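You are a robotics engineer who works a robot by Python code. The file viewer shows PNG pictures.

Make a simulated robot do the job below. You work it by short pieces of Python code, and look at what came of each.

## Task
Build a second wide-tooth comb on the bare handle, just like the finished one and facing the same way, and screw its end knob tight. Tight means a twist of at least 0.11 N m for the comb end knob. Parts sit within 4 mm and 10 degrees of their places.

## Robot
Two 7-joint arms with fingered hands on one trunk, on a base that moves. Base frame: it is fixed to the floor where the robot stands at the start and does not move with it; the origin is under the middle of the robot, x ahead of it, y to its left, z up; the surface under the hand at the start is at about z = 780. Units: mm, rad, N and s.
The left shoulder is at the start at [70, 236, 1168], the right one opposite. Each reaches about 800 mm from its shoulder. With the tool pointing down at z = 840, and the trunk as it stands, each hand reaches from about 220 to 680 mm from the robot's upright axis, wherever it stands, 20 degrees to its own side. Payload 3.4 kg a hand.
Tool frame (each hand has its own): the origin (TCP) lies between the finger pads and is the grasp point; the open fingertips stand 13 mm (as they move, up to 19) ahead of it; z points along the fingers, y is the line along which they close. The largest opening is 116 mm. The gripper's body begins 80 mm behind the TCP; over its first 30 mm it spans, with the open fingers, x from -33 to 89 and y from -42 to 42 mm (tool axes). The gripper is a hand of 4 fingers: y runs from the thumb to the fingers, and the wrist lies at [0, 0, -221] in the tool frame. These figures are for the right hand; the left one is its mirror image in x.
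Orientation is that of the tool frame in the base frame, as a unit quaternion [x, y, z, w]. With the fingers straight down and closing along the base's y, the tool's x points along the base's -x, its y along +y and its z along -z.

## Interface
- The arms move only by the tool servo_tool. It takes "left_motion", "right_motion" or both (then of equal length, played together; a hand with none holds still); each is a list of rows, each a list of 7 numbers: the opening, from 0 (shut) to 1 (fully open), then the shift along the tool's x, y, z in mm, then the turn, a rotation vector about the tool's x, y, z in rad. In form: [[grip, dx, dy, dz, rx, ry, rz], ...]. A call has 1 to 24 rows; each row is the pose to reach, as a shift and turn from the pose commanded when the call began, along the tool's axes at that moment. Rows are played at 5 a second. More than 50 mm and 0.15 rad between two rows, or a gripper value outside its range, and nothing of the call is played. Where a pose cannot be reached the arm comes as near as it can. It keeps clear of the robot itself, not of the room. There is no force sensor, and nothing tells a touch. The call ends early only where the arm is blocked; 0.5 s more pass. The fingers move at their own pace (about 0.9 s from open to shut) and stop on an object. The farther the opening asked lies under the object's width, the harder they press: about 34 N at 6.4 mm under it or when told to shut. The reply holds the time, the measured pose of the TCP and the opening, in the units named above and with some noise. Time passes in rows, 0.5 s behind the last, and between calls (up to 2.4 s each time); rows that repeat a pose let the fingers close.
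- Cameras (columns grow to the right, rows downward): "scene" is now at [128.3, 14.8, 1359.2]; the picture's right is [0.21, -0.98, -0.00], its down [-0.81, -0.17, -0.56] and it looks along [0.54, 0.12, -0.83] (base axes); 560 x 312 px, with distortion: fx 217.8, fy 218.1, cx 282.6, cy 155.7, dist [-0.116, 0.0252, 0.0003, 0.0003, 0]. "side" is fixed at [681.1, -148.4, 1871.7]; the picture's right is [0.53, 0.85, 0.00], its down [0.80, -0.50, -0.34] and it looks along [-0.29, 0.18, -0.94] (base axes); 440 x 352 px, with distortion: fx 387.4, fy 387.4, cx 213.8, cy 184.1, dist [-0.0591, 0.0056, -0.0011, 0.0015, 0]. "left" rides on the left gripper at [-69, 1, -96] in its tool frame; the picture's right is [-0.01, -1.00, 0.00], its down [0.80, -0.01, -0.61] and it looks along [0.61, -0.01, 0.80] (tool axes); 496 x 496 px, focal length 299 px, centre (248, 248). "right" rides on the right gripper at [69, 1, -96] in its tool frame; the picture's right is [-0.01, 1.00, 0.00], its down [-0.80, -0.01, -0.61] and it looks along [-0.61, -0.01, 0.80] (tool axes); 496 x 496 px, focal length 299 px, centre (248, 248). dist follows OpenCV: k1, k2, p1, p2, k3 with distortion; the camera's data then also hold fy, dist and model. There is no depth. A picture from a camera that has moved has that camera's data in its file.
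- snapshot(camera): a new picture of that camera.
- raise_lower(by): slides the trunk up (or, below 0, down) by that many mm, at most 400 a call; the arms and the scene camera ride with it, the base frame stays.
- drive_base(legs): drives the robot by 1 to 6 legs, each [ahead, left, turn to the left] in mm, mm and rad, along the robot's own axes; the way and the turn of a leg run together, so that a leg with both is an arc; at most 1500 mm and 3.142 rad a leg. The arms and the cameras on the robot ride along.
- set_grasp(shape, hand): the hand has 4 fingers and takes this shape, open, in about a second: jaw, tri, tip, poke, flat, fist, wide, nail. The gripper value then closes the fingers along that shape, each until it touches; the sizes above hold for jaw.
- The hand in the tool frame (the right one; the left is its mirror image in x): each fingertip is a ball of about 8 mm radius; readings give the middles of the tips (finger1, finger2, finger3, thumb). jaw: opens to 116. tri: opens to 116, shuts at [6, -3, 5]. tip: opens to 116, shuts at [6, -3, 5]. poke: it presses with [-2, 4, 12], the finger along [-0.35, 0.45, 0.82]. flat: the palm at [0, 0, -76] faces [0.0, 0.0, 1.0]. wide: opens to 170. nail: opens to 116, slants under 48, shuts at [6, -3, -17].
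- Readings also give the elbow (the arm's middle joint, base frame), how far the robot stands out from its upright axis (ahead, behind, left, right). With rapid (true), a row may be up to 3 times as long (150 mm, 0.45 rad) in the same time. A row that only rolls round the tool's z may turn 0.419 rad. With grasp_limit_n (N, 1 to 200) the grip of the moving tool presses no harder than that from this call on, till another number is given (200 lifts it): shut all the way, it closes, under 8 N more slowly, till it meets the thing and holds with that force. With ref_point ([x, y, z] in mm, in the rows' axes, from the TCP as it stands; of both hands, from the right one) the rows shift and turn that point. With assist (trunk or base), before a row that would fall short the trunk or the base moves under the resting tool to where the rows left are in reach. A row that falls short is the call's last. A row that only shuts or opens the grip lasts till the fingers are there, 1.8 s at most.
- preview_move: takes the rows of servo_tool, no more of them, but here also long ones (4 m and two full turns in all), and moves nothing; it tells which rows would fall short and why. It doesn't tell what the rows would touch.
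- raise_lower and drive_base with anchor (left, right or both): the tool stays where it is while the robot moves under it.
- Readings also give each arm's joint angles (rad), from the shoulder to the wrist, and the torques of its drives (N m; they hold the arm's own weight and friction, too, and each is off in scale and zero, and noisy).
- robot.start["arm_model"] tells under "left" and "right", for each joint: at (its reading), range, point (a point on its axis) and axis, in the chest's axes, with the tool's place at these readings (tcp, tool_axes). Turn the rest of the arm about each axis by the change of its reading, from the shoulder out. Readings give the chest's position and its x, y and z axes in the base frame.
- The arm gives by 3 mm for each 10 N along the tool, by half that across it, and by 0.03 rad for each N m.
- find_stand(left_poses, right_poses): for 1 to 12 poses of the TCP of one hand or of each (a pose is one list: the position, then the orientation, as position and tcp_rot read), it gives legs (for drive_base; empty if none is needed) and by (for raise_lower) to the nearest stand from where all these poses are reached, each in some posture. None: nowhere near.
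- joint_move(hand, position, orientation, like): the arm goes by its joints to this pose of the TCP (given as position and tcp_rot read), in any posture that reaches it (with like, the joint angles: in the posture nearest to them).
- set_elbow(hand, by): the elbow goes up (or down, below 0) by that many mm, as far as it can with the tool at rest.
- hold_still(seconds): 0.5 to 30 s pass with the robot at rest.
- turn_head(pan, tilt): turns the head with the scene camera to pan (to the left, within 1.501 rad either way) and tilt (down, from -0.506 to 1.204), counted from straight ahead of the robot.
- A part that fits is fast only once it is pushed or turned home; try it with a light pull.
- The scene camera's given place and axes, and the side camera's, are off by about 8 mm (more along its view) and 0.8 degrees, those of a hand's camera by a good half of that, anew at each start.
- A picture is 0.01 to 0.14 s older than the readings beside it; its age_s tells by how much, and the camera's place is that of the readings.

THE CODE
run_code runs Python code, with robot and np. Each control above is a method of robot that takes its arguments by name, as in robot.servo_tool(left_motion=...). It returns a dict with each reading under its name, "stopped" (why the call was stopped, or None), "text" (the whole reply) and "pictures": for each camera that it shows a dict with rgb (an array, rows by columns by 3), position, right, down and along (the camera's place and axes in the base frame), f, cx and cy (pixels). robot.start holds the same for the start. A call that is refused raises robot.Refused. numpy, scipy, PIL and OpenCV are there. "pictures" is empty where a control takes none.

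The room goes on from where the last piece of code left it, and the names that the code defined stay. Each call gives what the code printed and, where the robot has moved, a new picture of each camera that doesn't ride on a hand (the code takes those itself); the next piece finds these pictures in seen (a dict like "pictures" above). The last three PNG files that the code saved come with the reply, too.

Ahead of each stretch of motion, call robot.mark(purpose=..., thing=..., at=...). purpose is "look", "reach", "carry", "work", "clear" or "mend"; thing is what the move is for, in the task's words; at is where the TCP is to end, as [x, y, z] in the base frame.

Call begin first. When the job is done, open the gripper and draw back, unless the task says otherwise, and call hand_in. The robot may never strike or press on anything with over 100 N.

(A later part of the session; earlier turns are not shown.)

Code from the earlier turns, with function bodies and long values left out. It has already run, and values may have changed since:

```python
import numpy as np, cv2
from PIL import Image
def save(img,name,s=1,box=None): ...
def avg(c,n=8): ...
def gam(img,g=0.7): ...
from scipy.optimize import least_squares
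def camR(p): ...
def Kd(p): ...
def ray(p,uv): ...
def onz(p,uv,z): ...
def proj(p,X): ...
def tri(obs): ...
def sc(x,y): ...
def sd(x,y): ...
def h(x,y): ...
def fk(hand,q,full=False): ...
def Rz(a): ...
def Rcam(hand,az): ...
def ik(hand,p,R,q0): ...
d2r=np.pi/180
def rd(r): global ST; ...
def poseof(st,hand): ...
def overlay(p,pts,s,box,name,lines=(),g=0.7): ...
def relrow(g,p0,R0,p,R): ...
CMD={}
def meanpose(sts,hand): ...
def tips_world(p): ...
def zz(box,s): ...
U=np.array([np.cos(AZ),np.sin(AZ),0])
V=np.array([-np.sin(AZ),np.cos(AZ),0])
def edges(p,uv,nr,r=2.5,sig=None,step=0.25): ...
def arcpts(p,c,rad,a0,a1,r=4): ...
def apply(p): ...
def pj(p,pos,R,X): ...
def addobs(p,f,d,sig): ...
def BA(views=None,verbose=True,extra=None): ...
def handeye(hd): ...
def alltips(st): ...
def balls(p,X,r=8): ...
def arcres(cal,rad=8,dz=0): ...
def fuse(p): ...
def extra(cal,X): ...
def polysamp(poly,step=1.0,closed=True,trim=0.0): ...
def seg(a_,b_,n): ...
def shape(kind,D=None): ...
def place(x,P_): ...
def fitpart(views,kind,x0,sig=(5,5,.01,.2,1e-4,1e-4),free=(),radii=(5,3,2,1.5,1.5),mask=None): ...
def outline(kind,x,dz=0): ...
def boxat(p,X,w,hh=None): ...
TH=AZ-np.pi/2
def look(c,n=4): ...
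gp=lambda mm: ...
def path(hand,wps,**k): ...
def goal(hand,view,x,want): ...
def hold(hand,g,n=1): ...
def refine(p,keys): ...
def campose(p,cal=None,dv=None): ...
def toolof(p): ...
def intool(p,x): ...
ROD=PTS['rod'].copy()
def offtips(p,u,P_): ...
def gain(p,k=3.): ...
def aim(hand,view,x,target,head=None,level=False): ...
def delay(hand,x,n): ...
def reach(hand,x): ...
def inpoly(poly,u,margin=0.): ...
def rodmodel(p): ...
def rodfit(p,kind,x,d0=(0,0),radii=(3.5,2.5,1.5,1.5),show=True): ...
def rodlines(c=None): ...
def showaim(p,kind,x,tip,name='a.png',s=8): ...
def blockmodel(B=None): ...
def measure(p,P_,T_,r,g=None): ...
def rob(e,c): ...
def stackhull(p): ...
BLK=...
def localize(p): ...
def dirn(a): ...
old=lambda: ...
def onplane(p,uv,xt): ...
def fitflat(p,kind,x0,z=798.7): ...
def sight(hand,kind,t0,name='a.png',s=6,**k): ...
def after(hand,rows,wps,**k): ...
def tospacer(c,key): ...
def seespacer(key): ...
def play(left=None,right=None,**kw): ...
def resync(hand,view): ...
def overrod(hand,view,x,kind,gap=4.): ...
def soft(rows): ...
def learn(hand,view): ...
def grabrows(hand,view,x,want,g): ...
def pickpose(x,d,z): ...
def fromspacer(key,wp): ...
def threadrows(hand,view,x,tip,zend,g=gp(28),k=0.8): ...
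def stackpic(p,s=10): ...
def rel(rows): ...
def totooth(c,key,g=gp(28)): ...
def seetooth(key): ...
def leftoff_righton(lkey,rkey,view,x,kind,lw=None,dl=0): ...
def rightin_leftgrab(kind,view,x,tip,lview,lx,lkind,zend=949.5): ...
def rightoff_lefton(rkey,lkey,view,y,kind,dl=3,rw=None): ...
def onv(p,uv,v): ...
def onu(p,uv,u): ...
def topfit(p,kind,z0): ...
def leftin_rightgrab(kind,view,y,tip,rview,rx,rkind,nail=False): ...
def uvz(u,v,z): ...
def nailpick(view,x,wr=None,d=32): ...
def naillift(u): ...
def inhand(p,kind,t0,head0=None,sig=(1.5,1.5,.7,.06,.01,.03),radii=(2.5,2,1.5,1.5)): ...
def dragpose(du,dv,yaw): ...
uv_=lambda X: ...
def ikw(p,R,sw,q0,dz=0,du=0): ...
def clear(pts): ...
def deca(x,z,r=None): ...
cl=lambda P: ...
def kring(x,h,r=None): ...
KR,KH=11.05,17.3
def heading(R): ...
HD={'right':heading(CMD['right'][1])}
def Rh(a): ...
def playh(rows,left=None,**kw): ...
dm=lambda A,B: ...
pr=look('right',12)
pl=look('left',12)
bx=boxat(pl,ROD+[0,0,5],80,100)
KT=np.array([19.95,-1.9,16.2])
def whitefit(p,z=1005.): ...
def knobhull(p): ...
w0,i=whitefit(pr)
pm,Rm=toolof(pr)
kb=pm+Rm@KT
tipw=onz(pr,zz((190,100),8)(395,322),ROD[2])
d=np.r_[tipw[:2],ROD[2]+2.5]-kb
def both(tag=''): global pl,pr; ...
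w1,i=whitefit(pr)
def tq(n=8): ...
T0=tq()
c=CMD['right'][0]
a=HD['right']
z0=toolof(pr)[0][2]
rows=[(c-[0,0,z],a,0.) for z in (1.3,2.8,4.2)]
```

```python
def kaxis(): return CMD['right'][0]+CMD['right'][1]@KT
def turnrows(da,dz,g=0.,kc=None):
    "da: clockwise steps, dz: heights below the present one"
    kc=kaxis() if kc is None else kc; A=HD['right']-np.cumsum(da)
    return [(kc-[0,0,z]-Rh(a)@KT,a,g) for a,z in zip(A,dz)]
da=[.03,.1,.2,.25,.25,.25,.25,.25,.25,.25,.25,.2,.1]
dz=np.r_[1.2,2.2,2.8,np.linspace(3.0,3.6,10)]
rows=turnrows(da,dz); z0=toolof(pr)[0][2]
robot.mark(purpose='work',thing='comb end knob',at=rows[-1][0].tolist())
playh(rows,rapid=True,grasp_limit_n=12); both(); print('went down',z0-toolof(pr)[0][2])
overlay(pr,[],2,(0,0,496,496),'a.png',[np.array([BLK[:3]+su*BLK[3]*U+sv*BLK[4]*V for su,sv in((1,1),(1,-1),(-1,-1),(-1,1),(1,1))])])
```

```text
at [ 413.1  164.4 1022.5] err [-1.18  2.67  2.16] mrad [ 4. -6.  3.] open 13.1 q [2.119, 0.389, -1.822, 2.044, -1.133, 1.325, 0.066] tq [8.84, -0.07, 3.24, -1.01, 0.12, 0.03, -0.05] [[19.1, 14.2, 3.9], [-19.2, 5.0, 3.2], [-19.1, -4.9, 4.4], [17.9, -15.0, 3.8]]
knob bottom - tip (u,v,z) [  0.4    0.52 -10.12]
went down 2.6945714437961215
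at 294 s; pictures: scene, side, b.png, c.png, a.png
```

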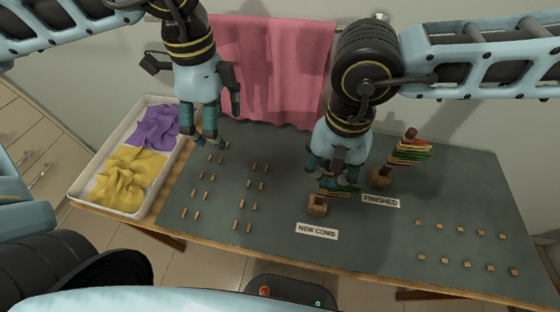

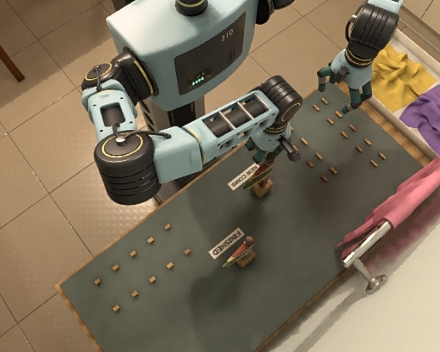

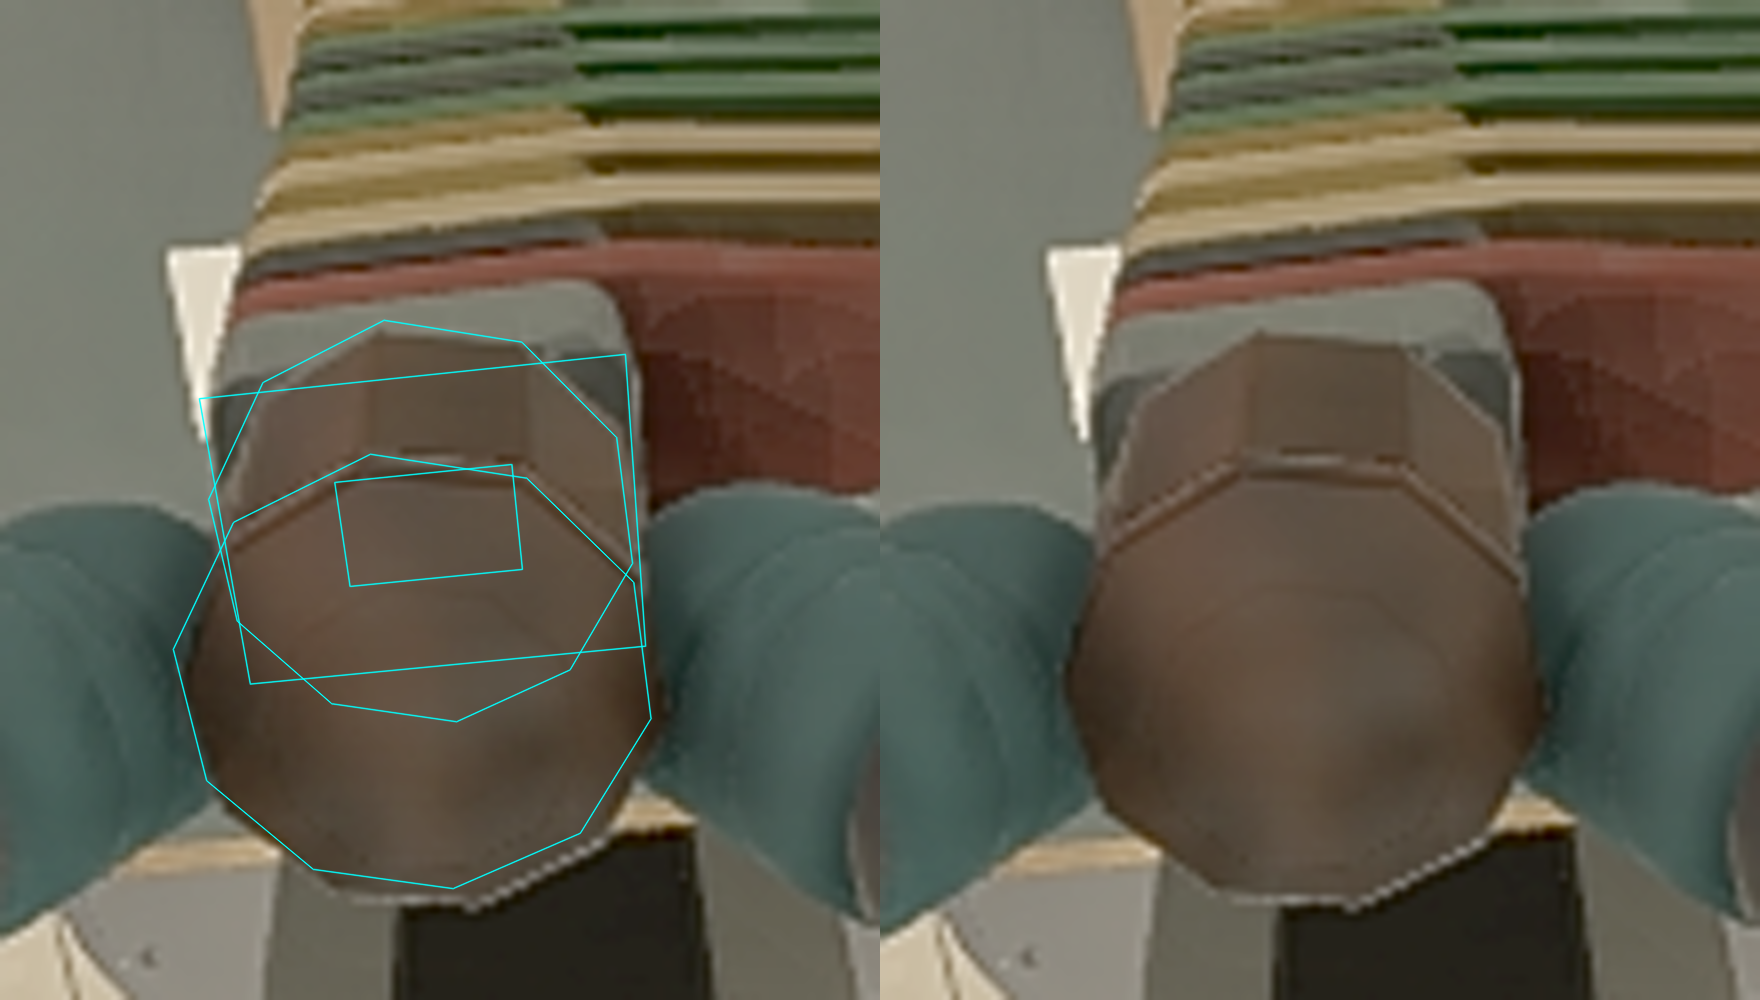

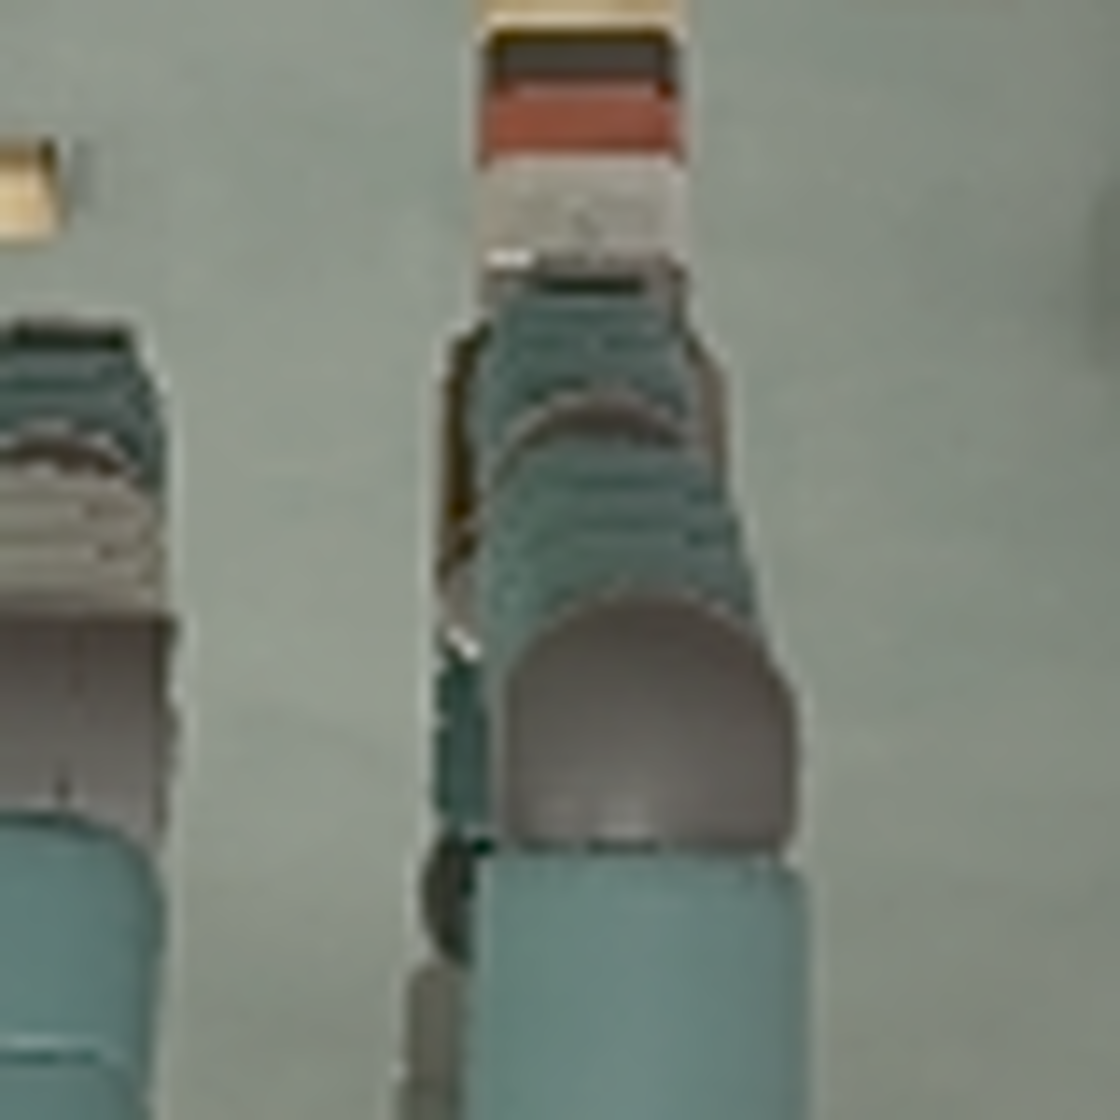

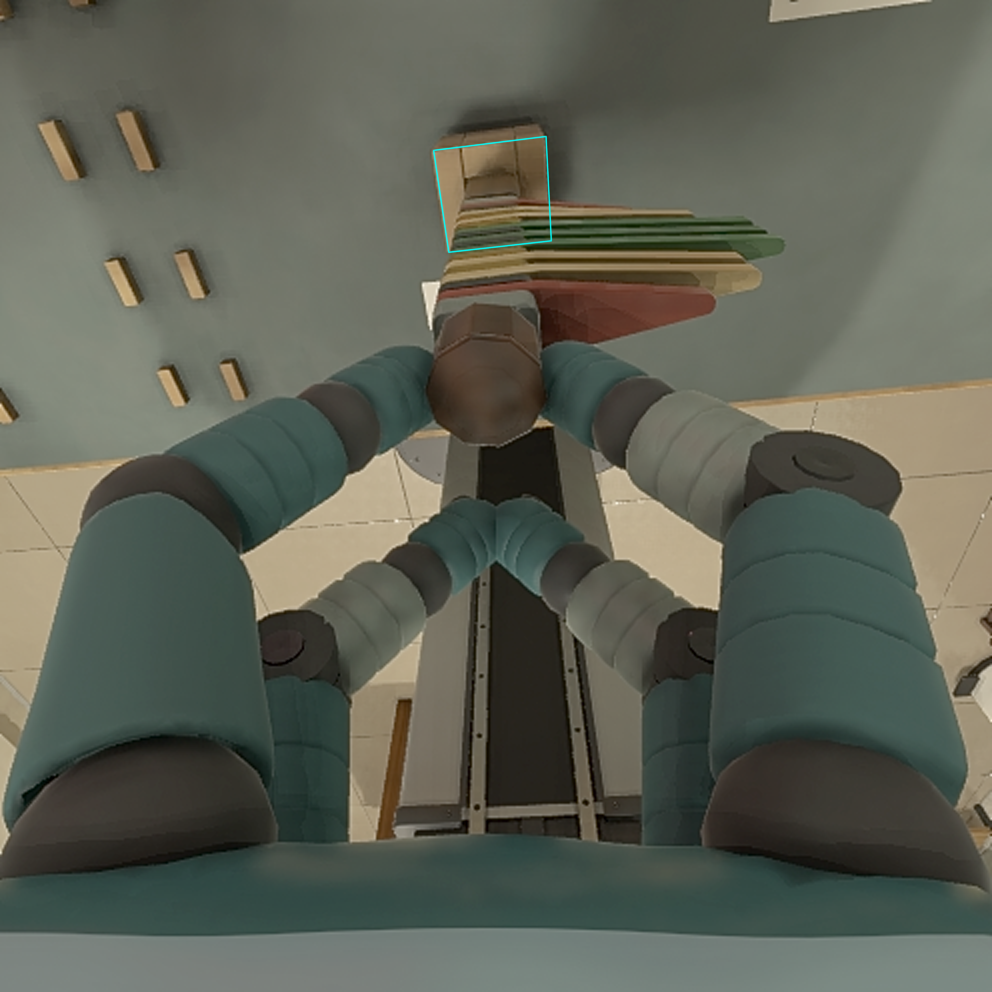

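```python
def kmodel(x):
    P_=[];T_=[];K=[]
    for h,kind in ((KH,1),(0,0)):
        r=kring(x,h)
        for i in range(10):
            a_,b_=r[i],r[(i+1)%10]
            for t in np.linspace(.15,.85,8): P_.append(a_+t*(b_-a_));T_.append((b_-a_)/np.linalg.norm(b_-a_));K.append(kind)
    return np.array(P_),np.array(T_),np.array(K)
def knobfit(p,t0=None,rel0=None,gripped=True,sig=(2,2,3,.3,.03,.03),x0=None):
    pm,Rm=toolof(p); g=gain(p,2.5); best=None; cam=np.array(p['position'])
    starts=[np.r_[pm+Rm@(np.array(KT if t0 is None else t0)+[dx,0,0]),heading(Rm)+r*d2r,0,0] for r in (np.arange(-18,18,6) if rel0 is None else [rel0]) for dx in(0,-1,1)] if x0 is None else x0
    for xs in starts:
        x=xs.copy()
        for r in (3,2,1.5,1.2):
            P_,T_,K=kmodel(x); u=proj(p,P_); t=proj(p,P_+.1*T_)-u; t/=np.linalg.norm(t,axis=1,keepdims=True); nr=np.c_[-t[:,1],t[:,0]]
            o,s_=edges(g,u,nr,r); q=u+o[:,None]*nr
            rad=P_-x[:3]; rad[:,2]=0; rad/=np.linalg.norm(rad,axis=1,keepdims=True); tc=cam-x[:3]; tc[2]=0; tc/=np.linalg.norm(tc); cs=rad@tc
            vis=np.where(K==0,cs>.45,(cs<-.5)|(cs>.45)|(not gripped))*np.where((K==1)&(cs>.45),.35,1.)
            w=np.clip((s_-3)/8,0,1)*vis
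            def f(y):
                e=((proj(p,kmodel(y)[0])-q)*nr).sum(1)*w; c=max(.35,r/4)
                return np.r_[np.sign(e)*c*np.sqrt(np.log1p((e/c)**2))/.5,(y-xs)/np.array(sig)]
            x=least_squares(f,x,x_scale=[1,1,1,.05,.05,.05],max_nfev=8).x
        e=np.abs(((proj(p,kmodel(x)[0])-q)*nr).sum(1)); sc=(w*np.exp(-(e/.5)**2)).sum()/vis.sum()
        if best is None or sc>best[1]: best=(x,sc)
    x,sc=best; print('knob bottom-tip',uv_(x[:3]-tipw),'z %.2f'%x[2],'tool',Rm.T@(x[:3]-pm),'rel %.1f'%np.degrees((x[3]-heading(Rm)+np.pi/10)%(np.pi/5)-np.pi/10),'tilt',np.degrees(x[4:6]),'score %.2f'%sc)
    return x
kx=knobfit(pr,rel0=6)
overlay(pr,[],12,(205,135,285,230),'a.png',[cl(kring(kx,0)),cl(kring(kx,KH))],g=.6)
print(ST["right joints allow a turn about the tool's z of"],uv_(np.array(ST['right_elbow'])),np.degrees(HD['right']))
```

```text
knob bottom-tip [ 1.   -0.46 -6.9 ] z 1010.02 tool [20.66 -0.99 12.98] rel 12.4 tilt [-0.46  0.67] score 0.70
[3.84, -3.142] [ 389.8  -188.56 1307.2 ] 1.5247958842309537
at 294 s; pictures: a.png
```

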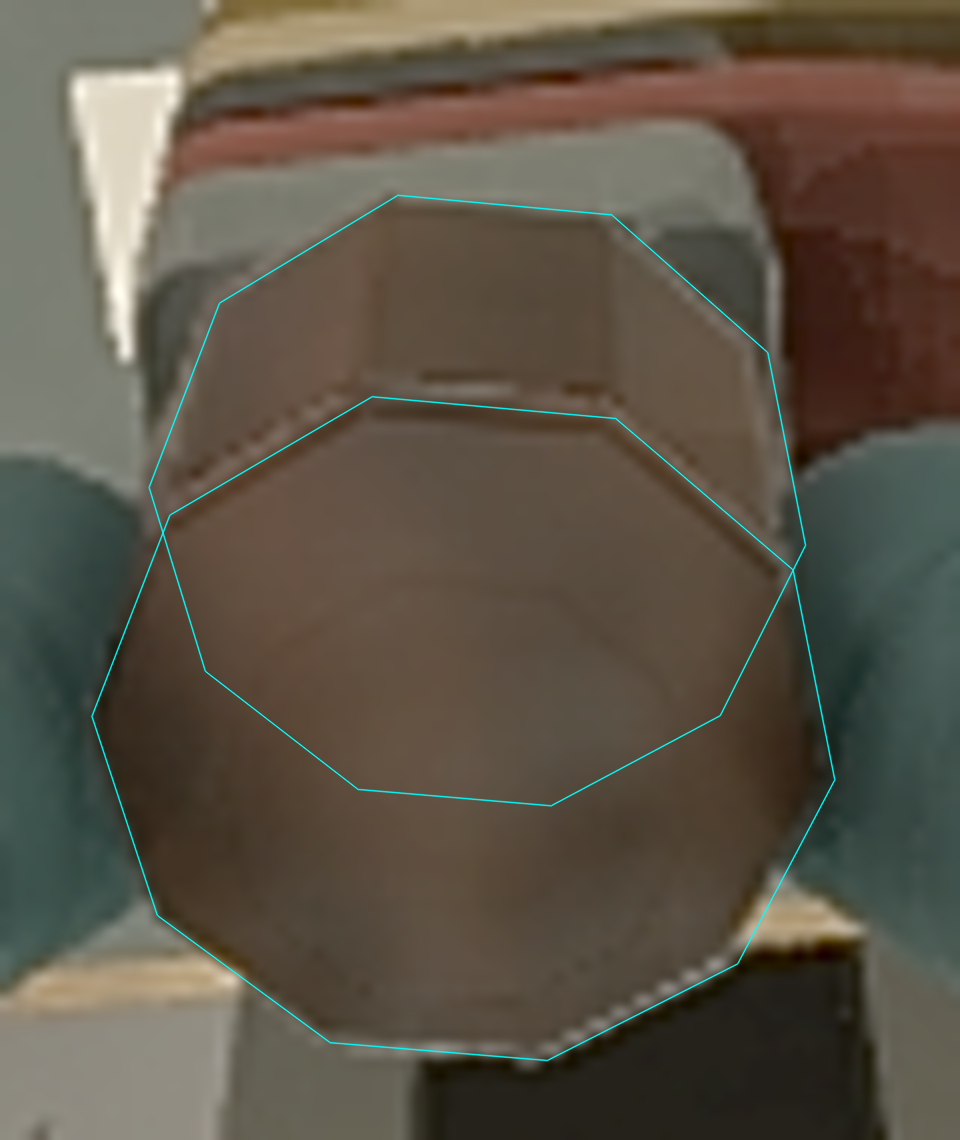

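```python
KT=np.array([19.8,-1.4,14.3])
da=[.1,.22,.27,.27,.27,.27,.27,.27,.27,.25,.2,.1]
rows=turnrows(da,np.linspace(0,.4,len(da))); z0=toolof(pr)[0][2]
robot.mark(purpose='work',thing='comb end knob',at=rows[-1][0].tolist())
playh(rows,rapid=True,grasp_limit_n=12); both(); print('went down',z0-toolof(pr)[0][2])
kx=knobfit(pr)
blk=[np.array([BLK[:3]+su*BLK[3]*U+sv*BLK[4]*V for su,sv in((1,1),(1,-1),(-1,-1),(-1,1),(1,1))])]
overlay(pr,[],2,(0,0,496,496),'a.png',blk)
```

```text
at [ 451.6  176.5 1022.5] err [-0.05  3.7   2.56] mrad [-1. -4.  1.] open 13.9 q [2.487, 0.143, -2.225, 1.885, -0.702, 1.035, 2.457] tq [9.03, 1.63, 2.53, -2.68, 0.06, -0.06, -0.04] [[19.1, 14.2, 3.9], [-19.2, 5.0, 3.2], [-19.1, -4.9, 4.4], [17.8, -17.1, 2.0]]
knob bottom - tip (u,v,z) [ 0.83  0.59 -9.06]
went down 0.6638191385370646
knob bottom-tip [ 0.35  0.35 -8.37] z 1008.55 tool [20.33 -1.5  13.6 ] rel 13.7 tilt [ 0.81 -0.92] score 0.90
at 297 s; pictures: scene, side, b.png, c.png, a.png
```

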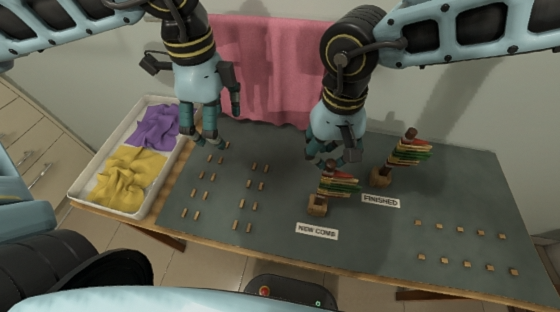

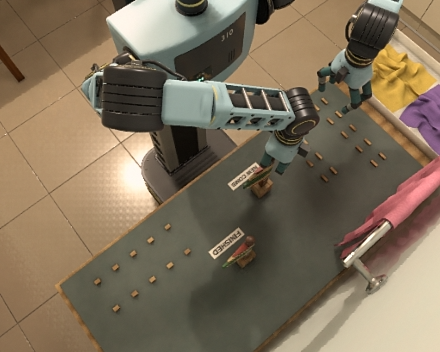

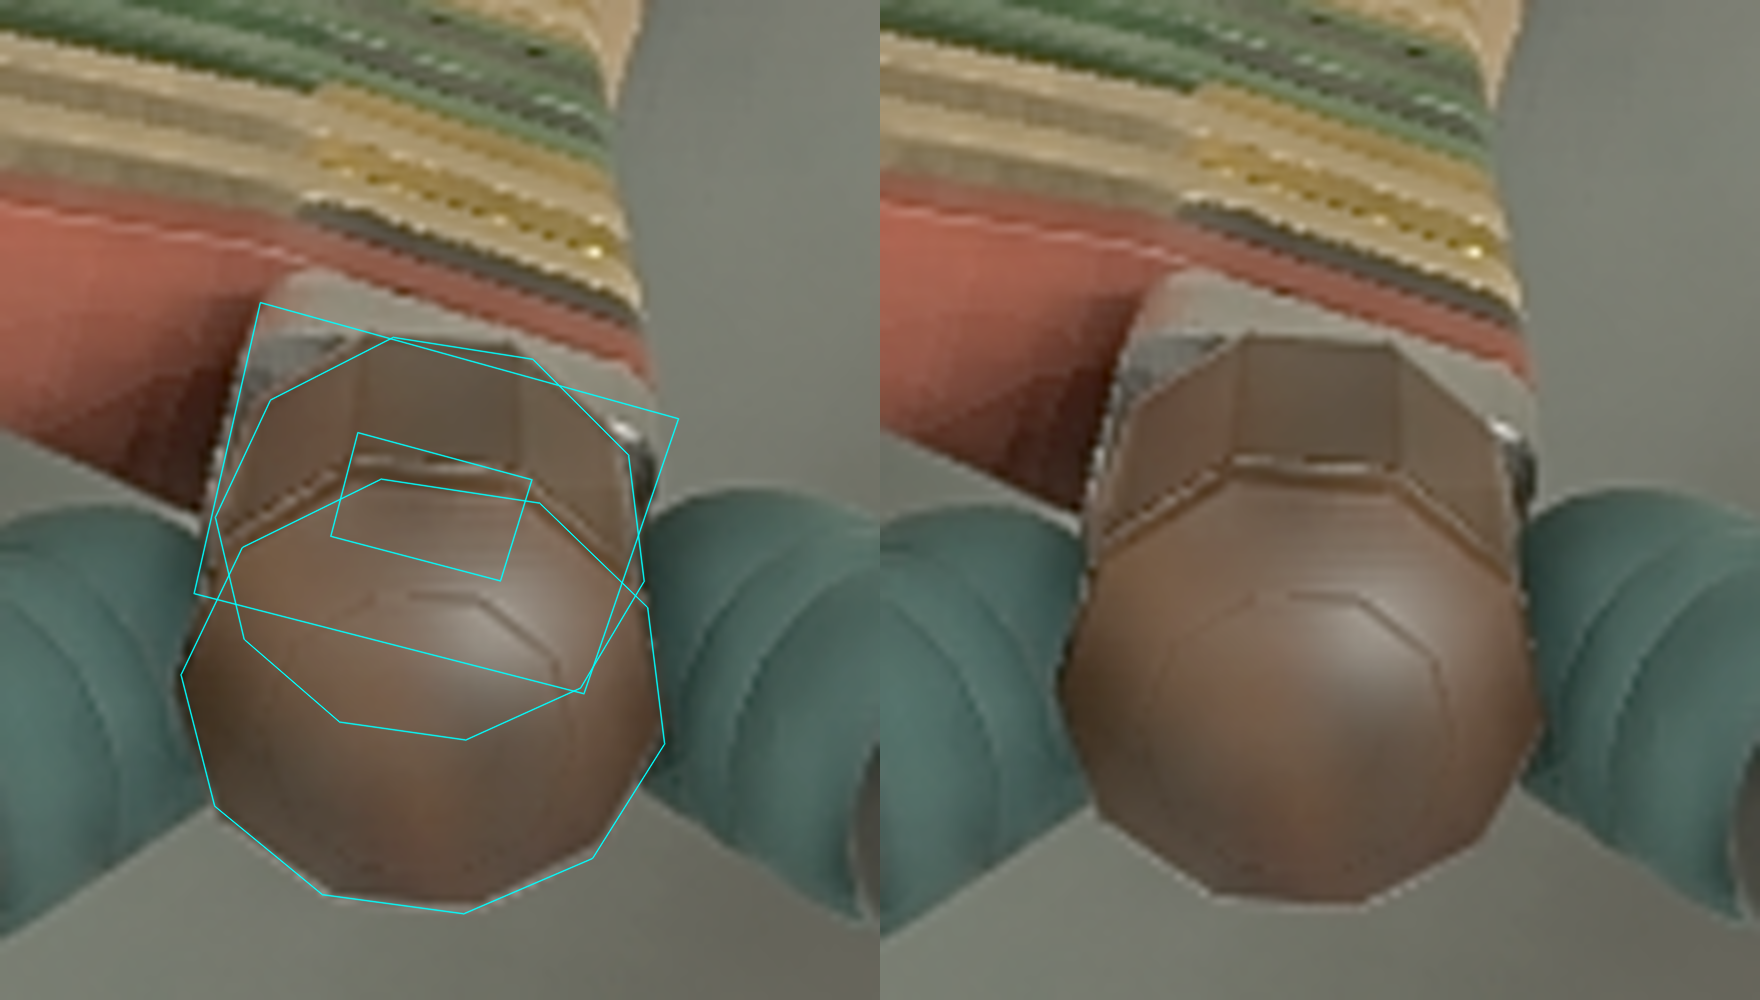

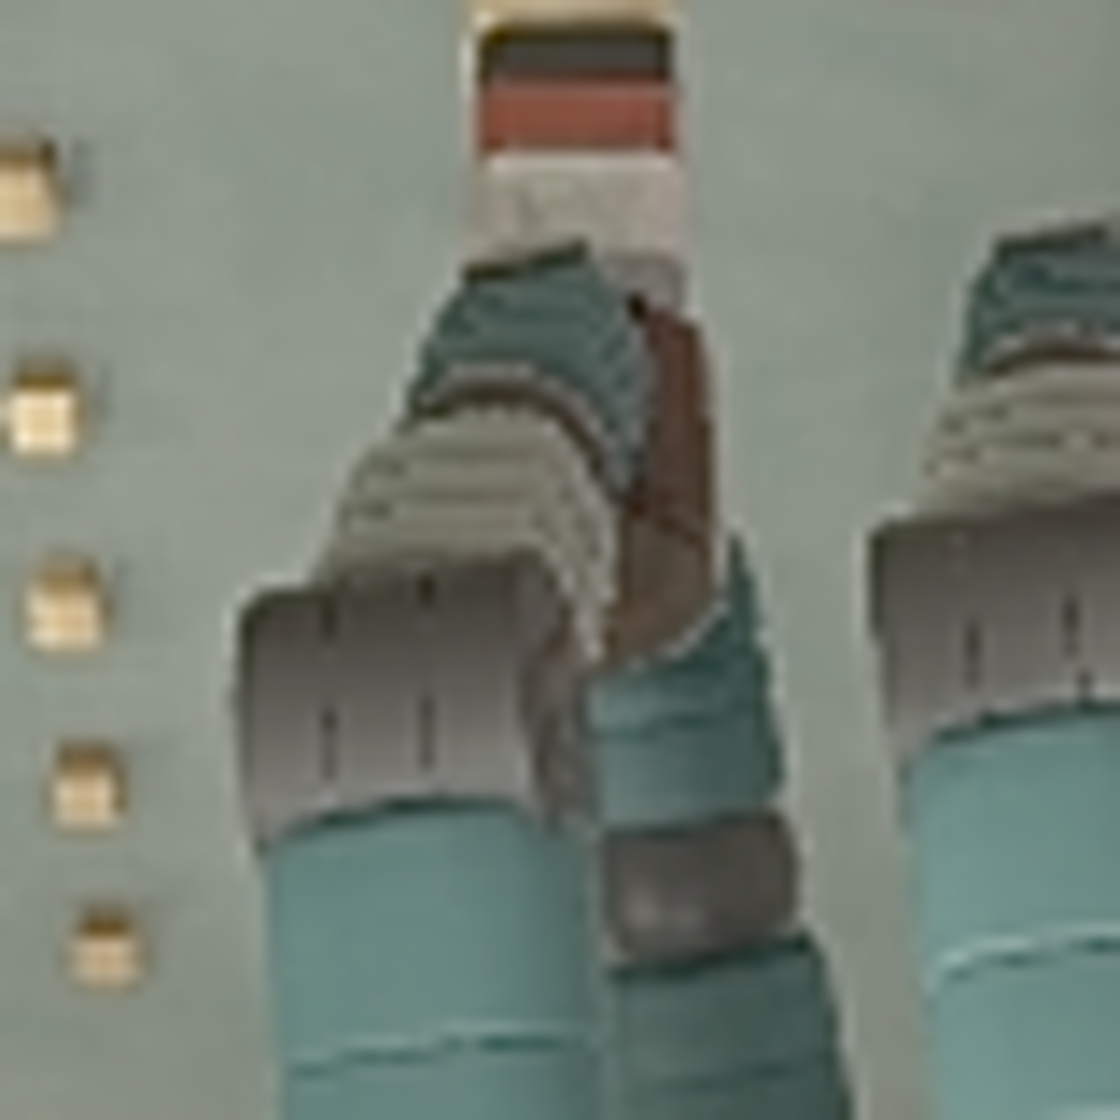

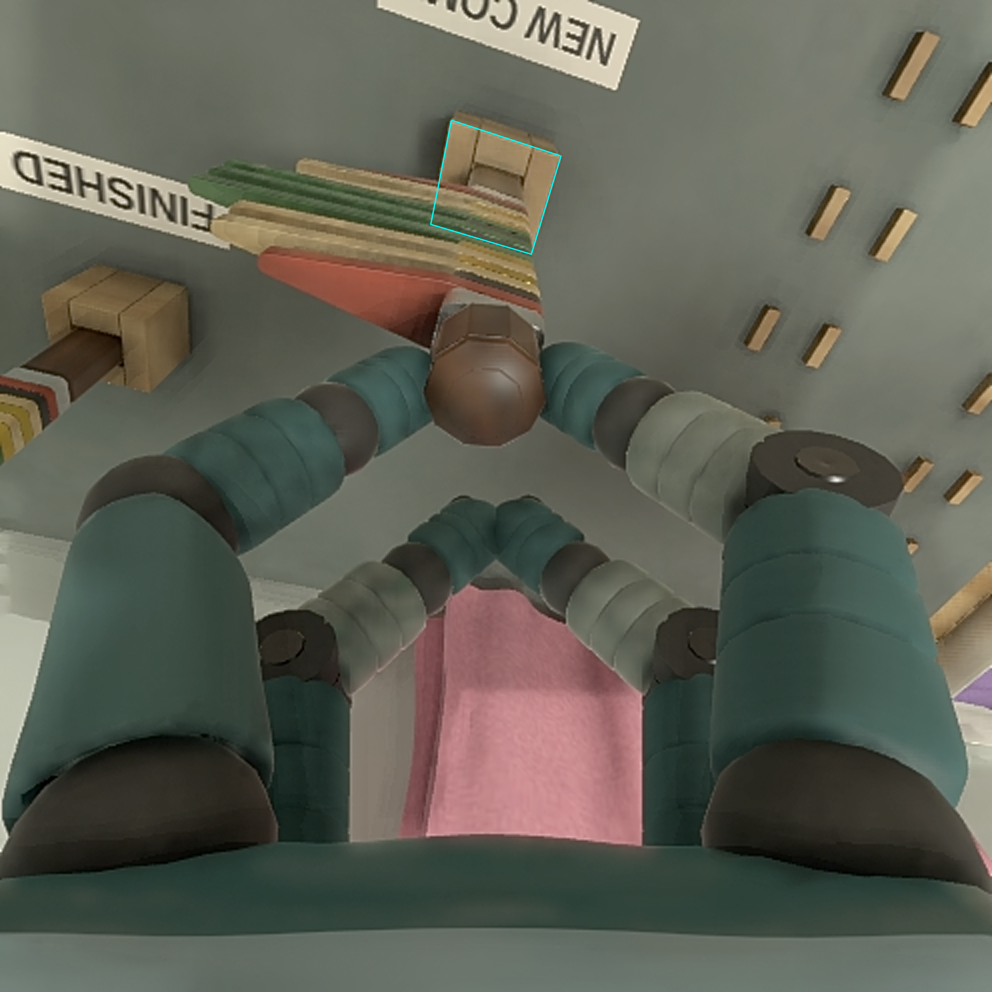

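```python
def regrip(rel,k=8,up=1.5,lim=12,newKT=(19.4,-1.0)):
    global KT
    kc=kaxis(); D=(rel+36*k)*d2r; w=np.r_[.3,.75,[1.]*max(1,int(np.ceil(D/.41-2.2))),.75,.4]; da=w/w.sum()*D
    K0_=KT.copy(); K1=np.array([*newKT,KT[2]]); g=gp(32); h0=HD['right']
    rows=[(CMD['right'][0],h0,g)]
    for s in np.cumsum(da): t=s/D; rows.append((kc+[0,0,up*min(1,3*t)]-Rh(h0+s)@(K0_+t*(K1-K0_)),h0+s,g))
    rows+=[rows[-1]]+[(rows[-1][0],rows[-1][1],0.)]*3
    print(len(rows),da.max())
    robot.mark(purpose='reach',thing='comb end knob',at=rows[-1][0].tolist())
    playh(rows,rapid=True,grasp_limit_n=lim); KT=K1
regrip(13.7)
both(); kx=knobfit(pr)
```

```text
20 0.39891351161112815
at [ 449.   154.7 1022.1] err [-1.51  1.33  0.66] mrad [1. 2. 2.] open 10.3 q [1.854, 0.456, -1.625, 1.957, -1.309, 1.541, -2.485] tq [11.06, 0.18, 6.05, -0.74, 0.07, -0.09, -0.06] [[18.1, 18.1, 3.4], [-18.2, 6.3, 3.6], [-19.1, -4.9, 4.4], [18.9, -16.3, 3.2]]
knob bottom - tip (u,v,z) [-0.72 -0.8  -8.79]
knob bottom-tip [-0.44  1.06 -7.75] z 1009.17 tool [20.44  0.56 13.26] rel 0.2 tilt [-0.23 -0.89] score 0.85
at 302 s; pictures: scene, side, b.png, c.png
```

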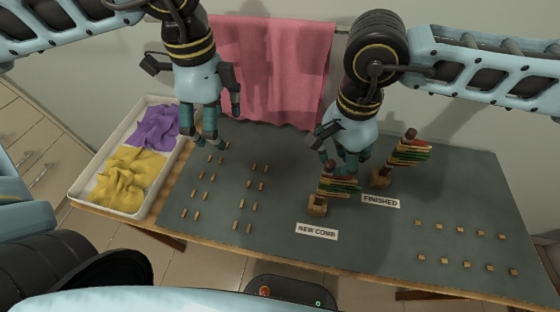

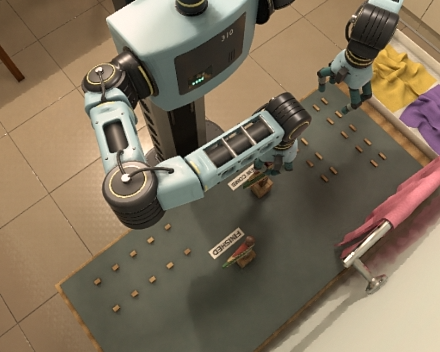

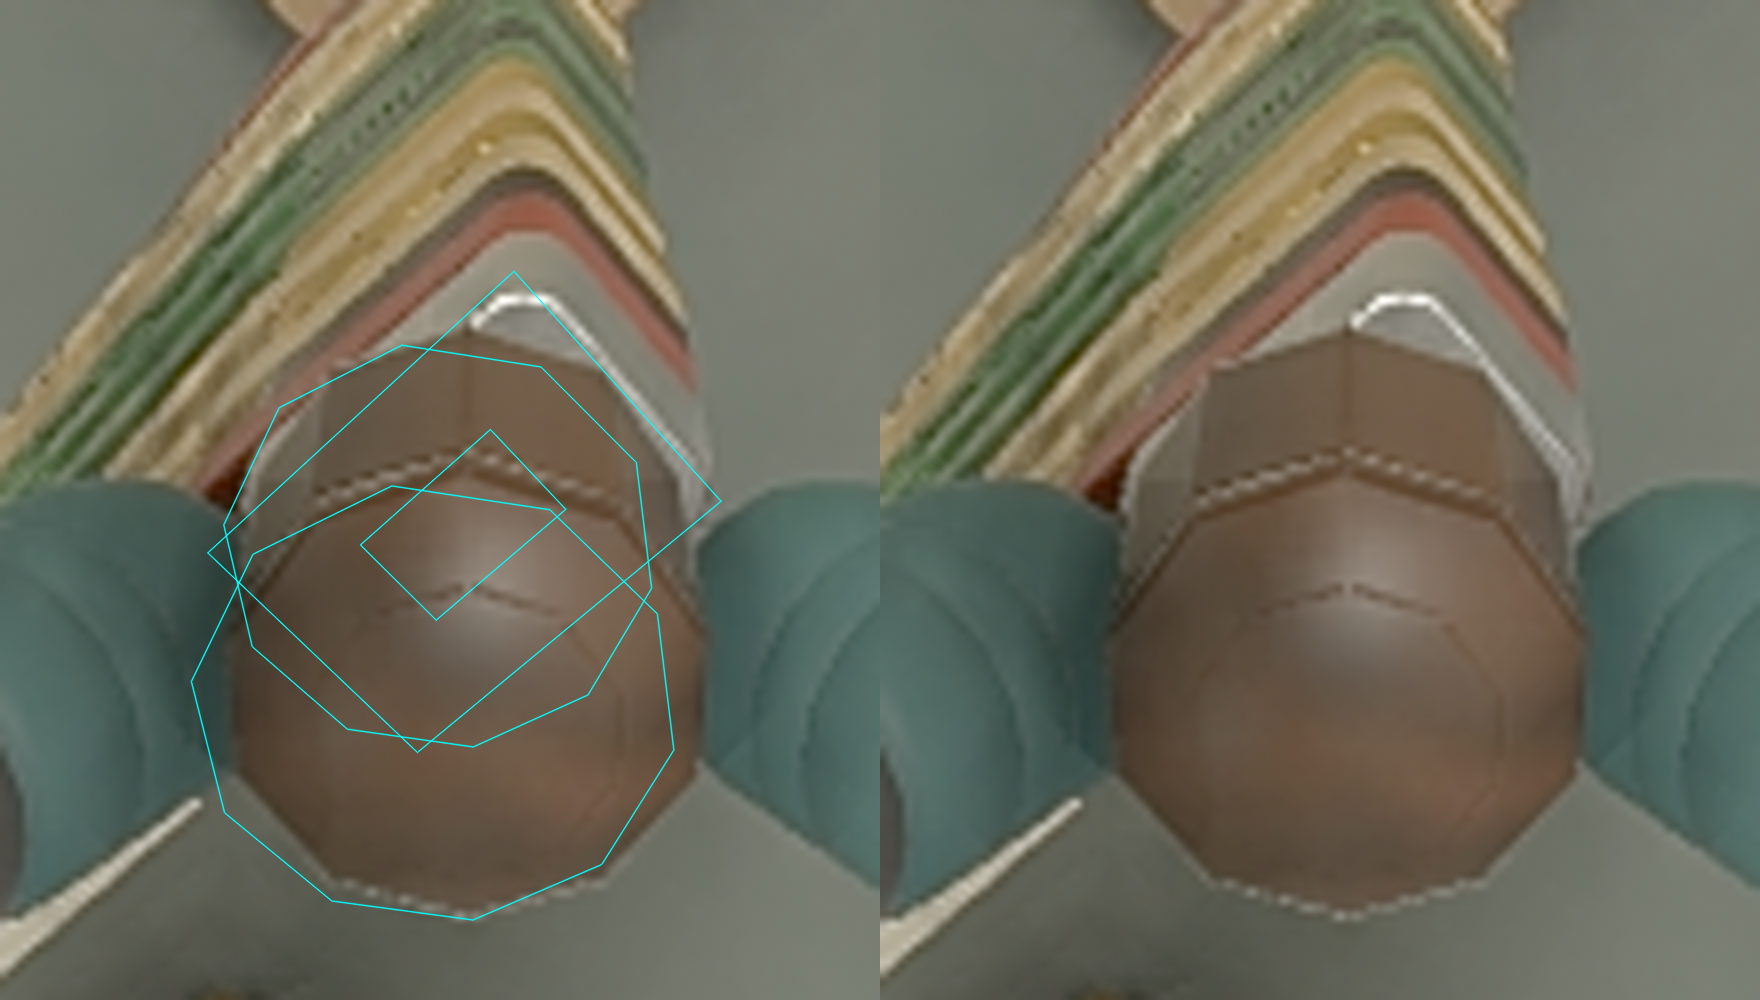

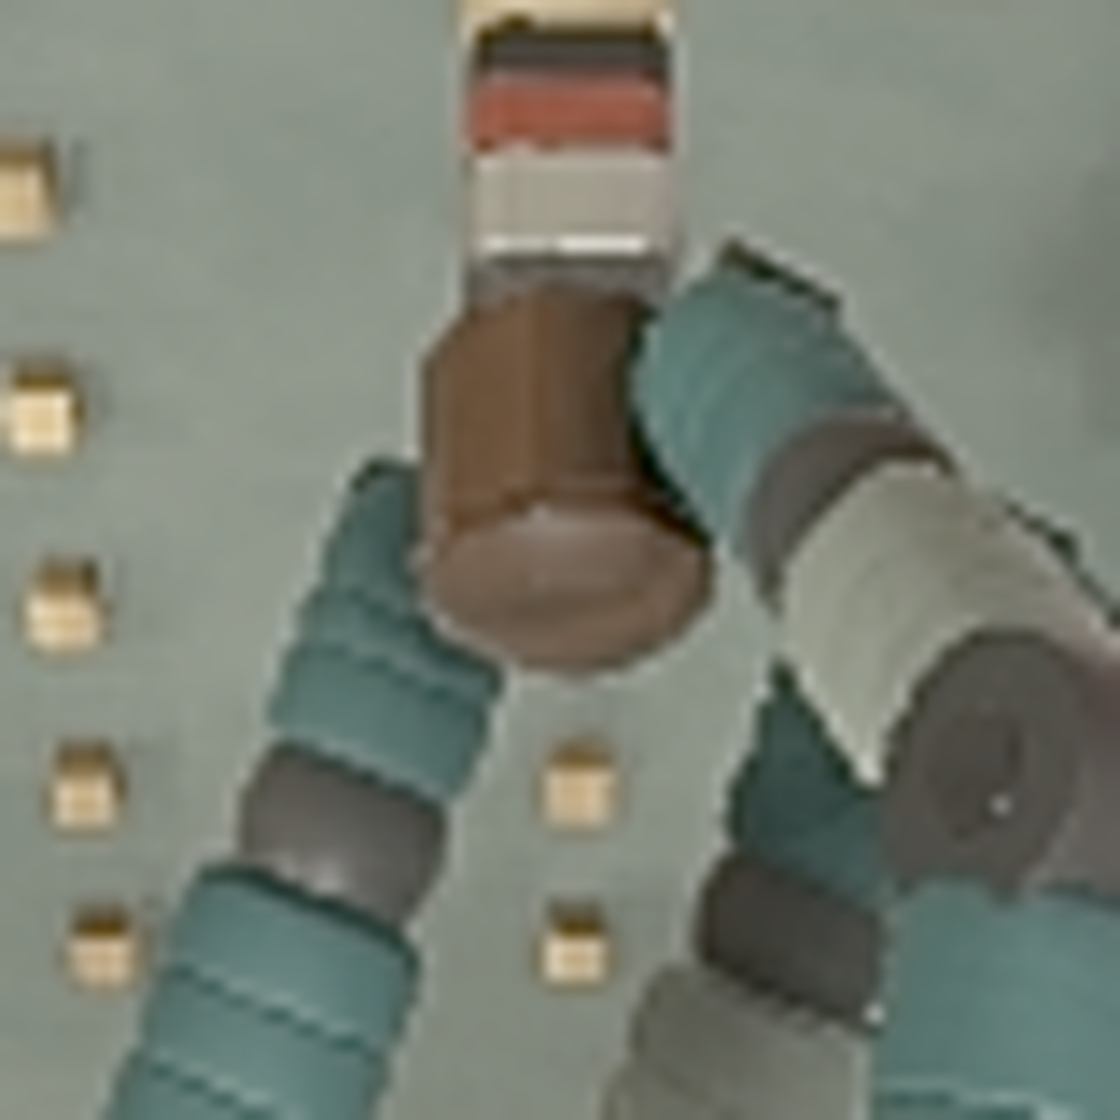

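```python
def stroke(D,dz,newKT=None,w0=.33,lim=12):
    global KT
    kc=kaxis(); w=np.r_[.25,.65,[1.]*max(1,int(np.ceil(D/w0-1.9))),.7,.3]; da=w/w.sum()*D
    K0_=KT.copy(); K1=K0_ if newKT is None else np.array([*newKT,KT[2]]); h0=HD['right']; rows=[]
    for i,s in enumerate(np.cumsum(da)): t=s/D; rows.append((kc-[0,0,dz*t]-Rh(h0-s)@(K0_+min(1,(i+1)/4)*(K1-K0_)),h0-s,0.))
    robot.mark(purpose='work',thing='comb end knob',at=rows[-1][0].tolist())
    playh(rows,rapid=True,grasp_limit_n=lim); KT=K1
PLS=[pl]
stroke(5.4,1.0,(20.0,0.3))
both(); kx=knobfit(pr); print('fused err',toolof(pr)[0]-CMD['right'][0])
overlay(pr,[],2,(0,0,496,496),'a.png',blk)
```

```text
at [ 452.3  171.7 1021.5] err [-1.07  2.93  1.06] mrad [2. 0. 1.] open 10.4 q [2.492, 0.155, -2.238, 1.899, -0.7, 1.026, 2.583] tq [9.5, 1.63, 3.73, -2.42, 0.76, 0.22, -0.02] [[19.6, 14.1, 2.8], [-19.3, 6.4, 3.9], [-18.6, -3.9, 4.5], [18.3, -14.7, 4.1]]
knob bottom - tip (u,v,z) [-0.11  0.47 -9.69]
knob bottom-tip [  2.02   0.15 -10.47] z 1006.45 tool [17.94 -0.33 15.08] rel 12.7 tilt [ 0.04 -0.83] score 0.36
fused err [-1.04  2.86  1.1 ]
at 307 s; pictures: scene, side, b.png, c.png, a.png
```

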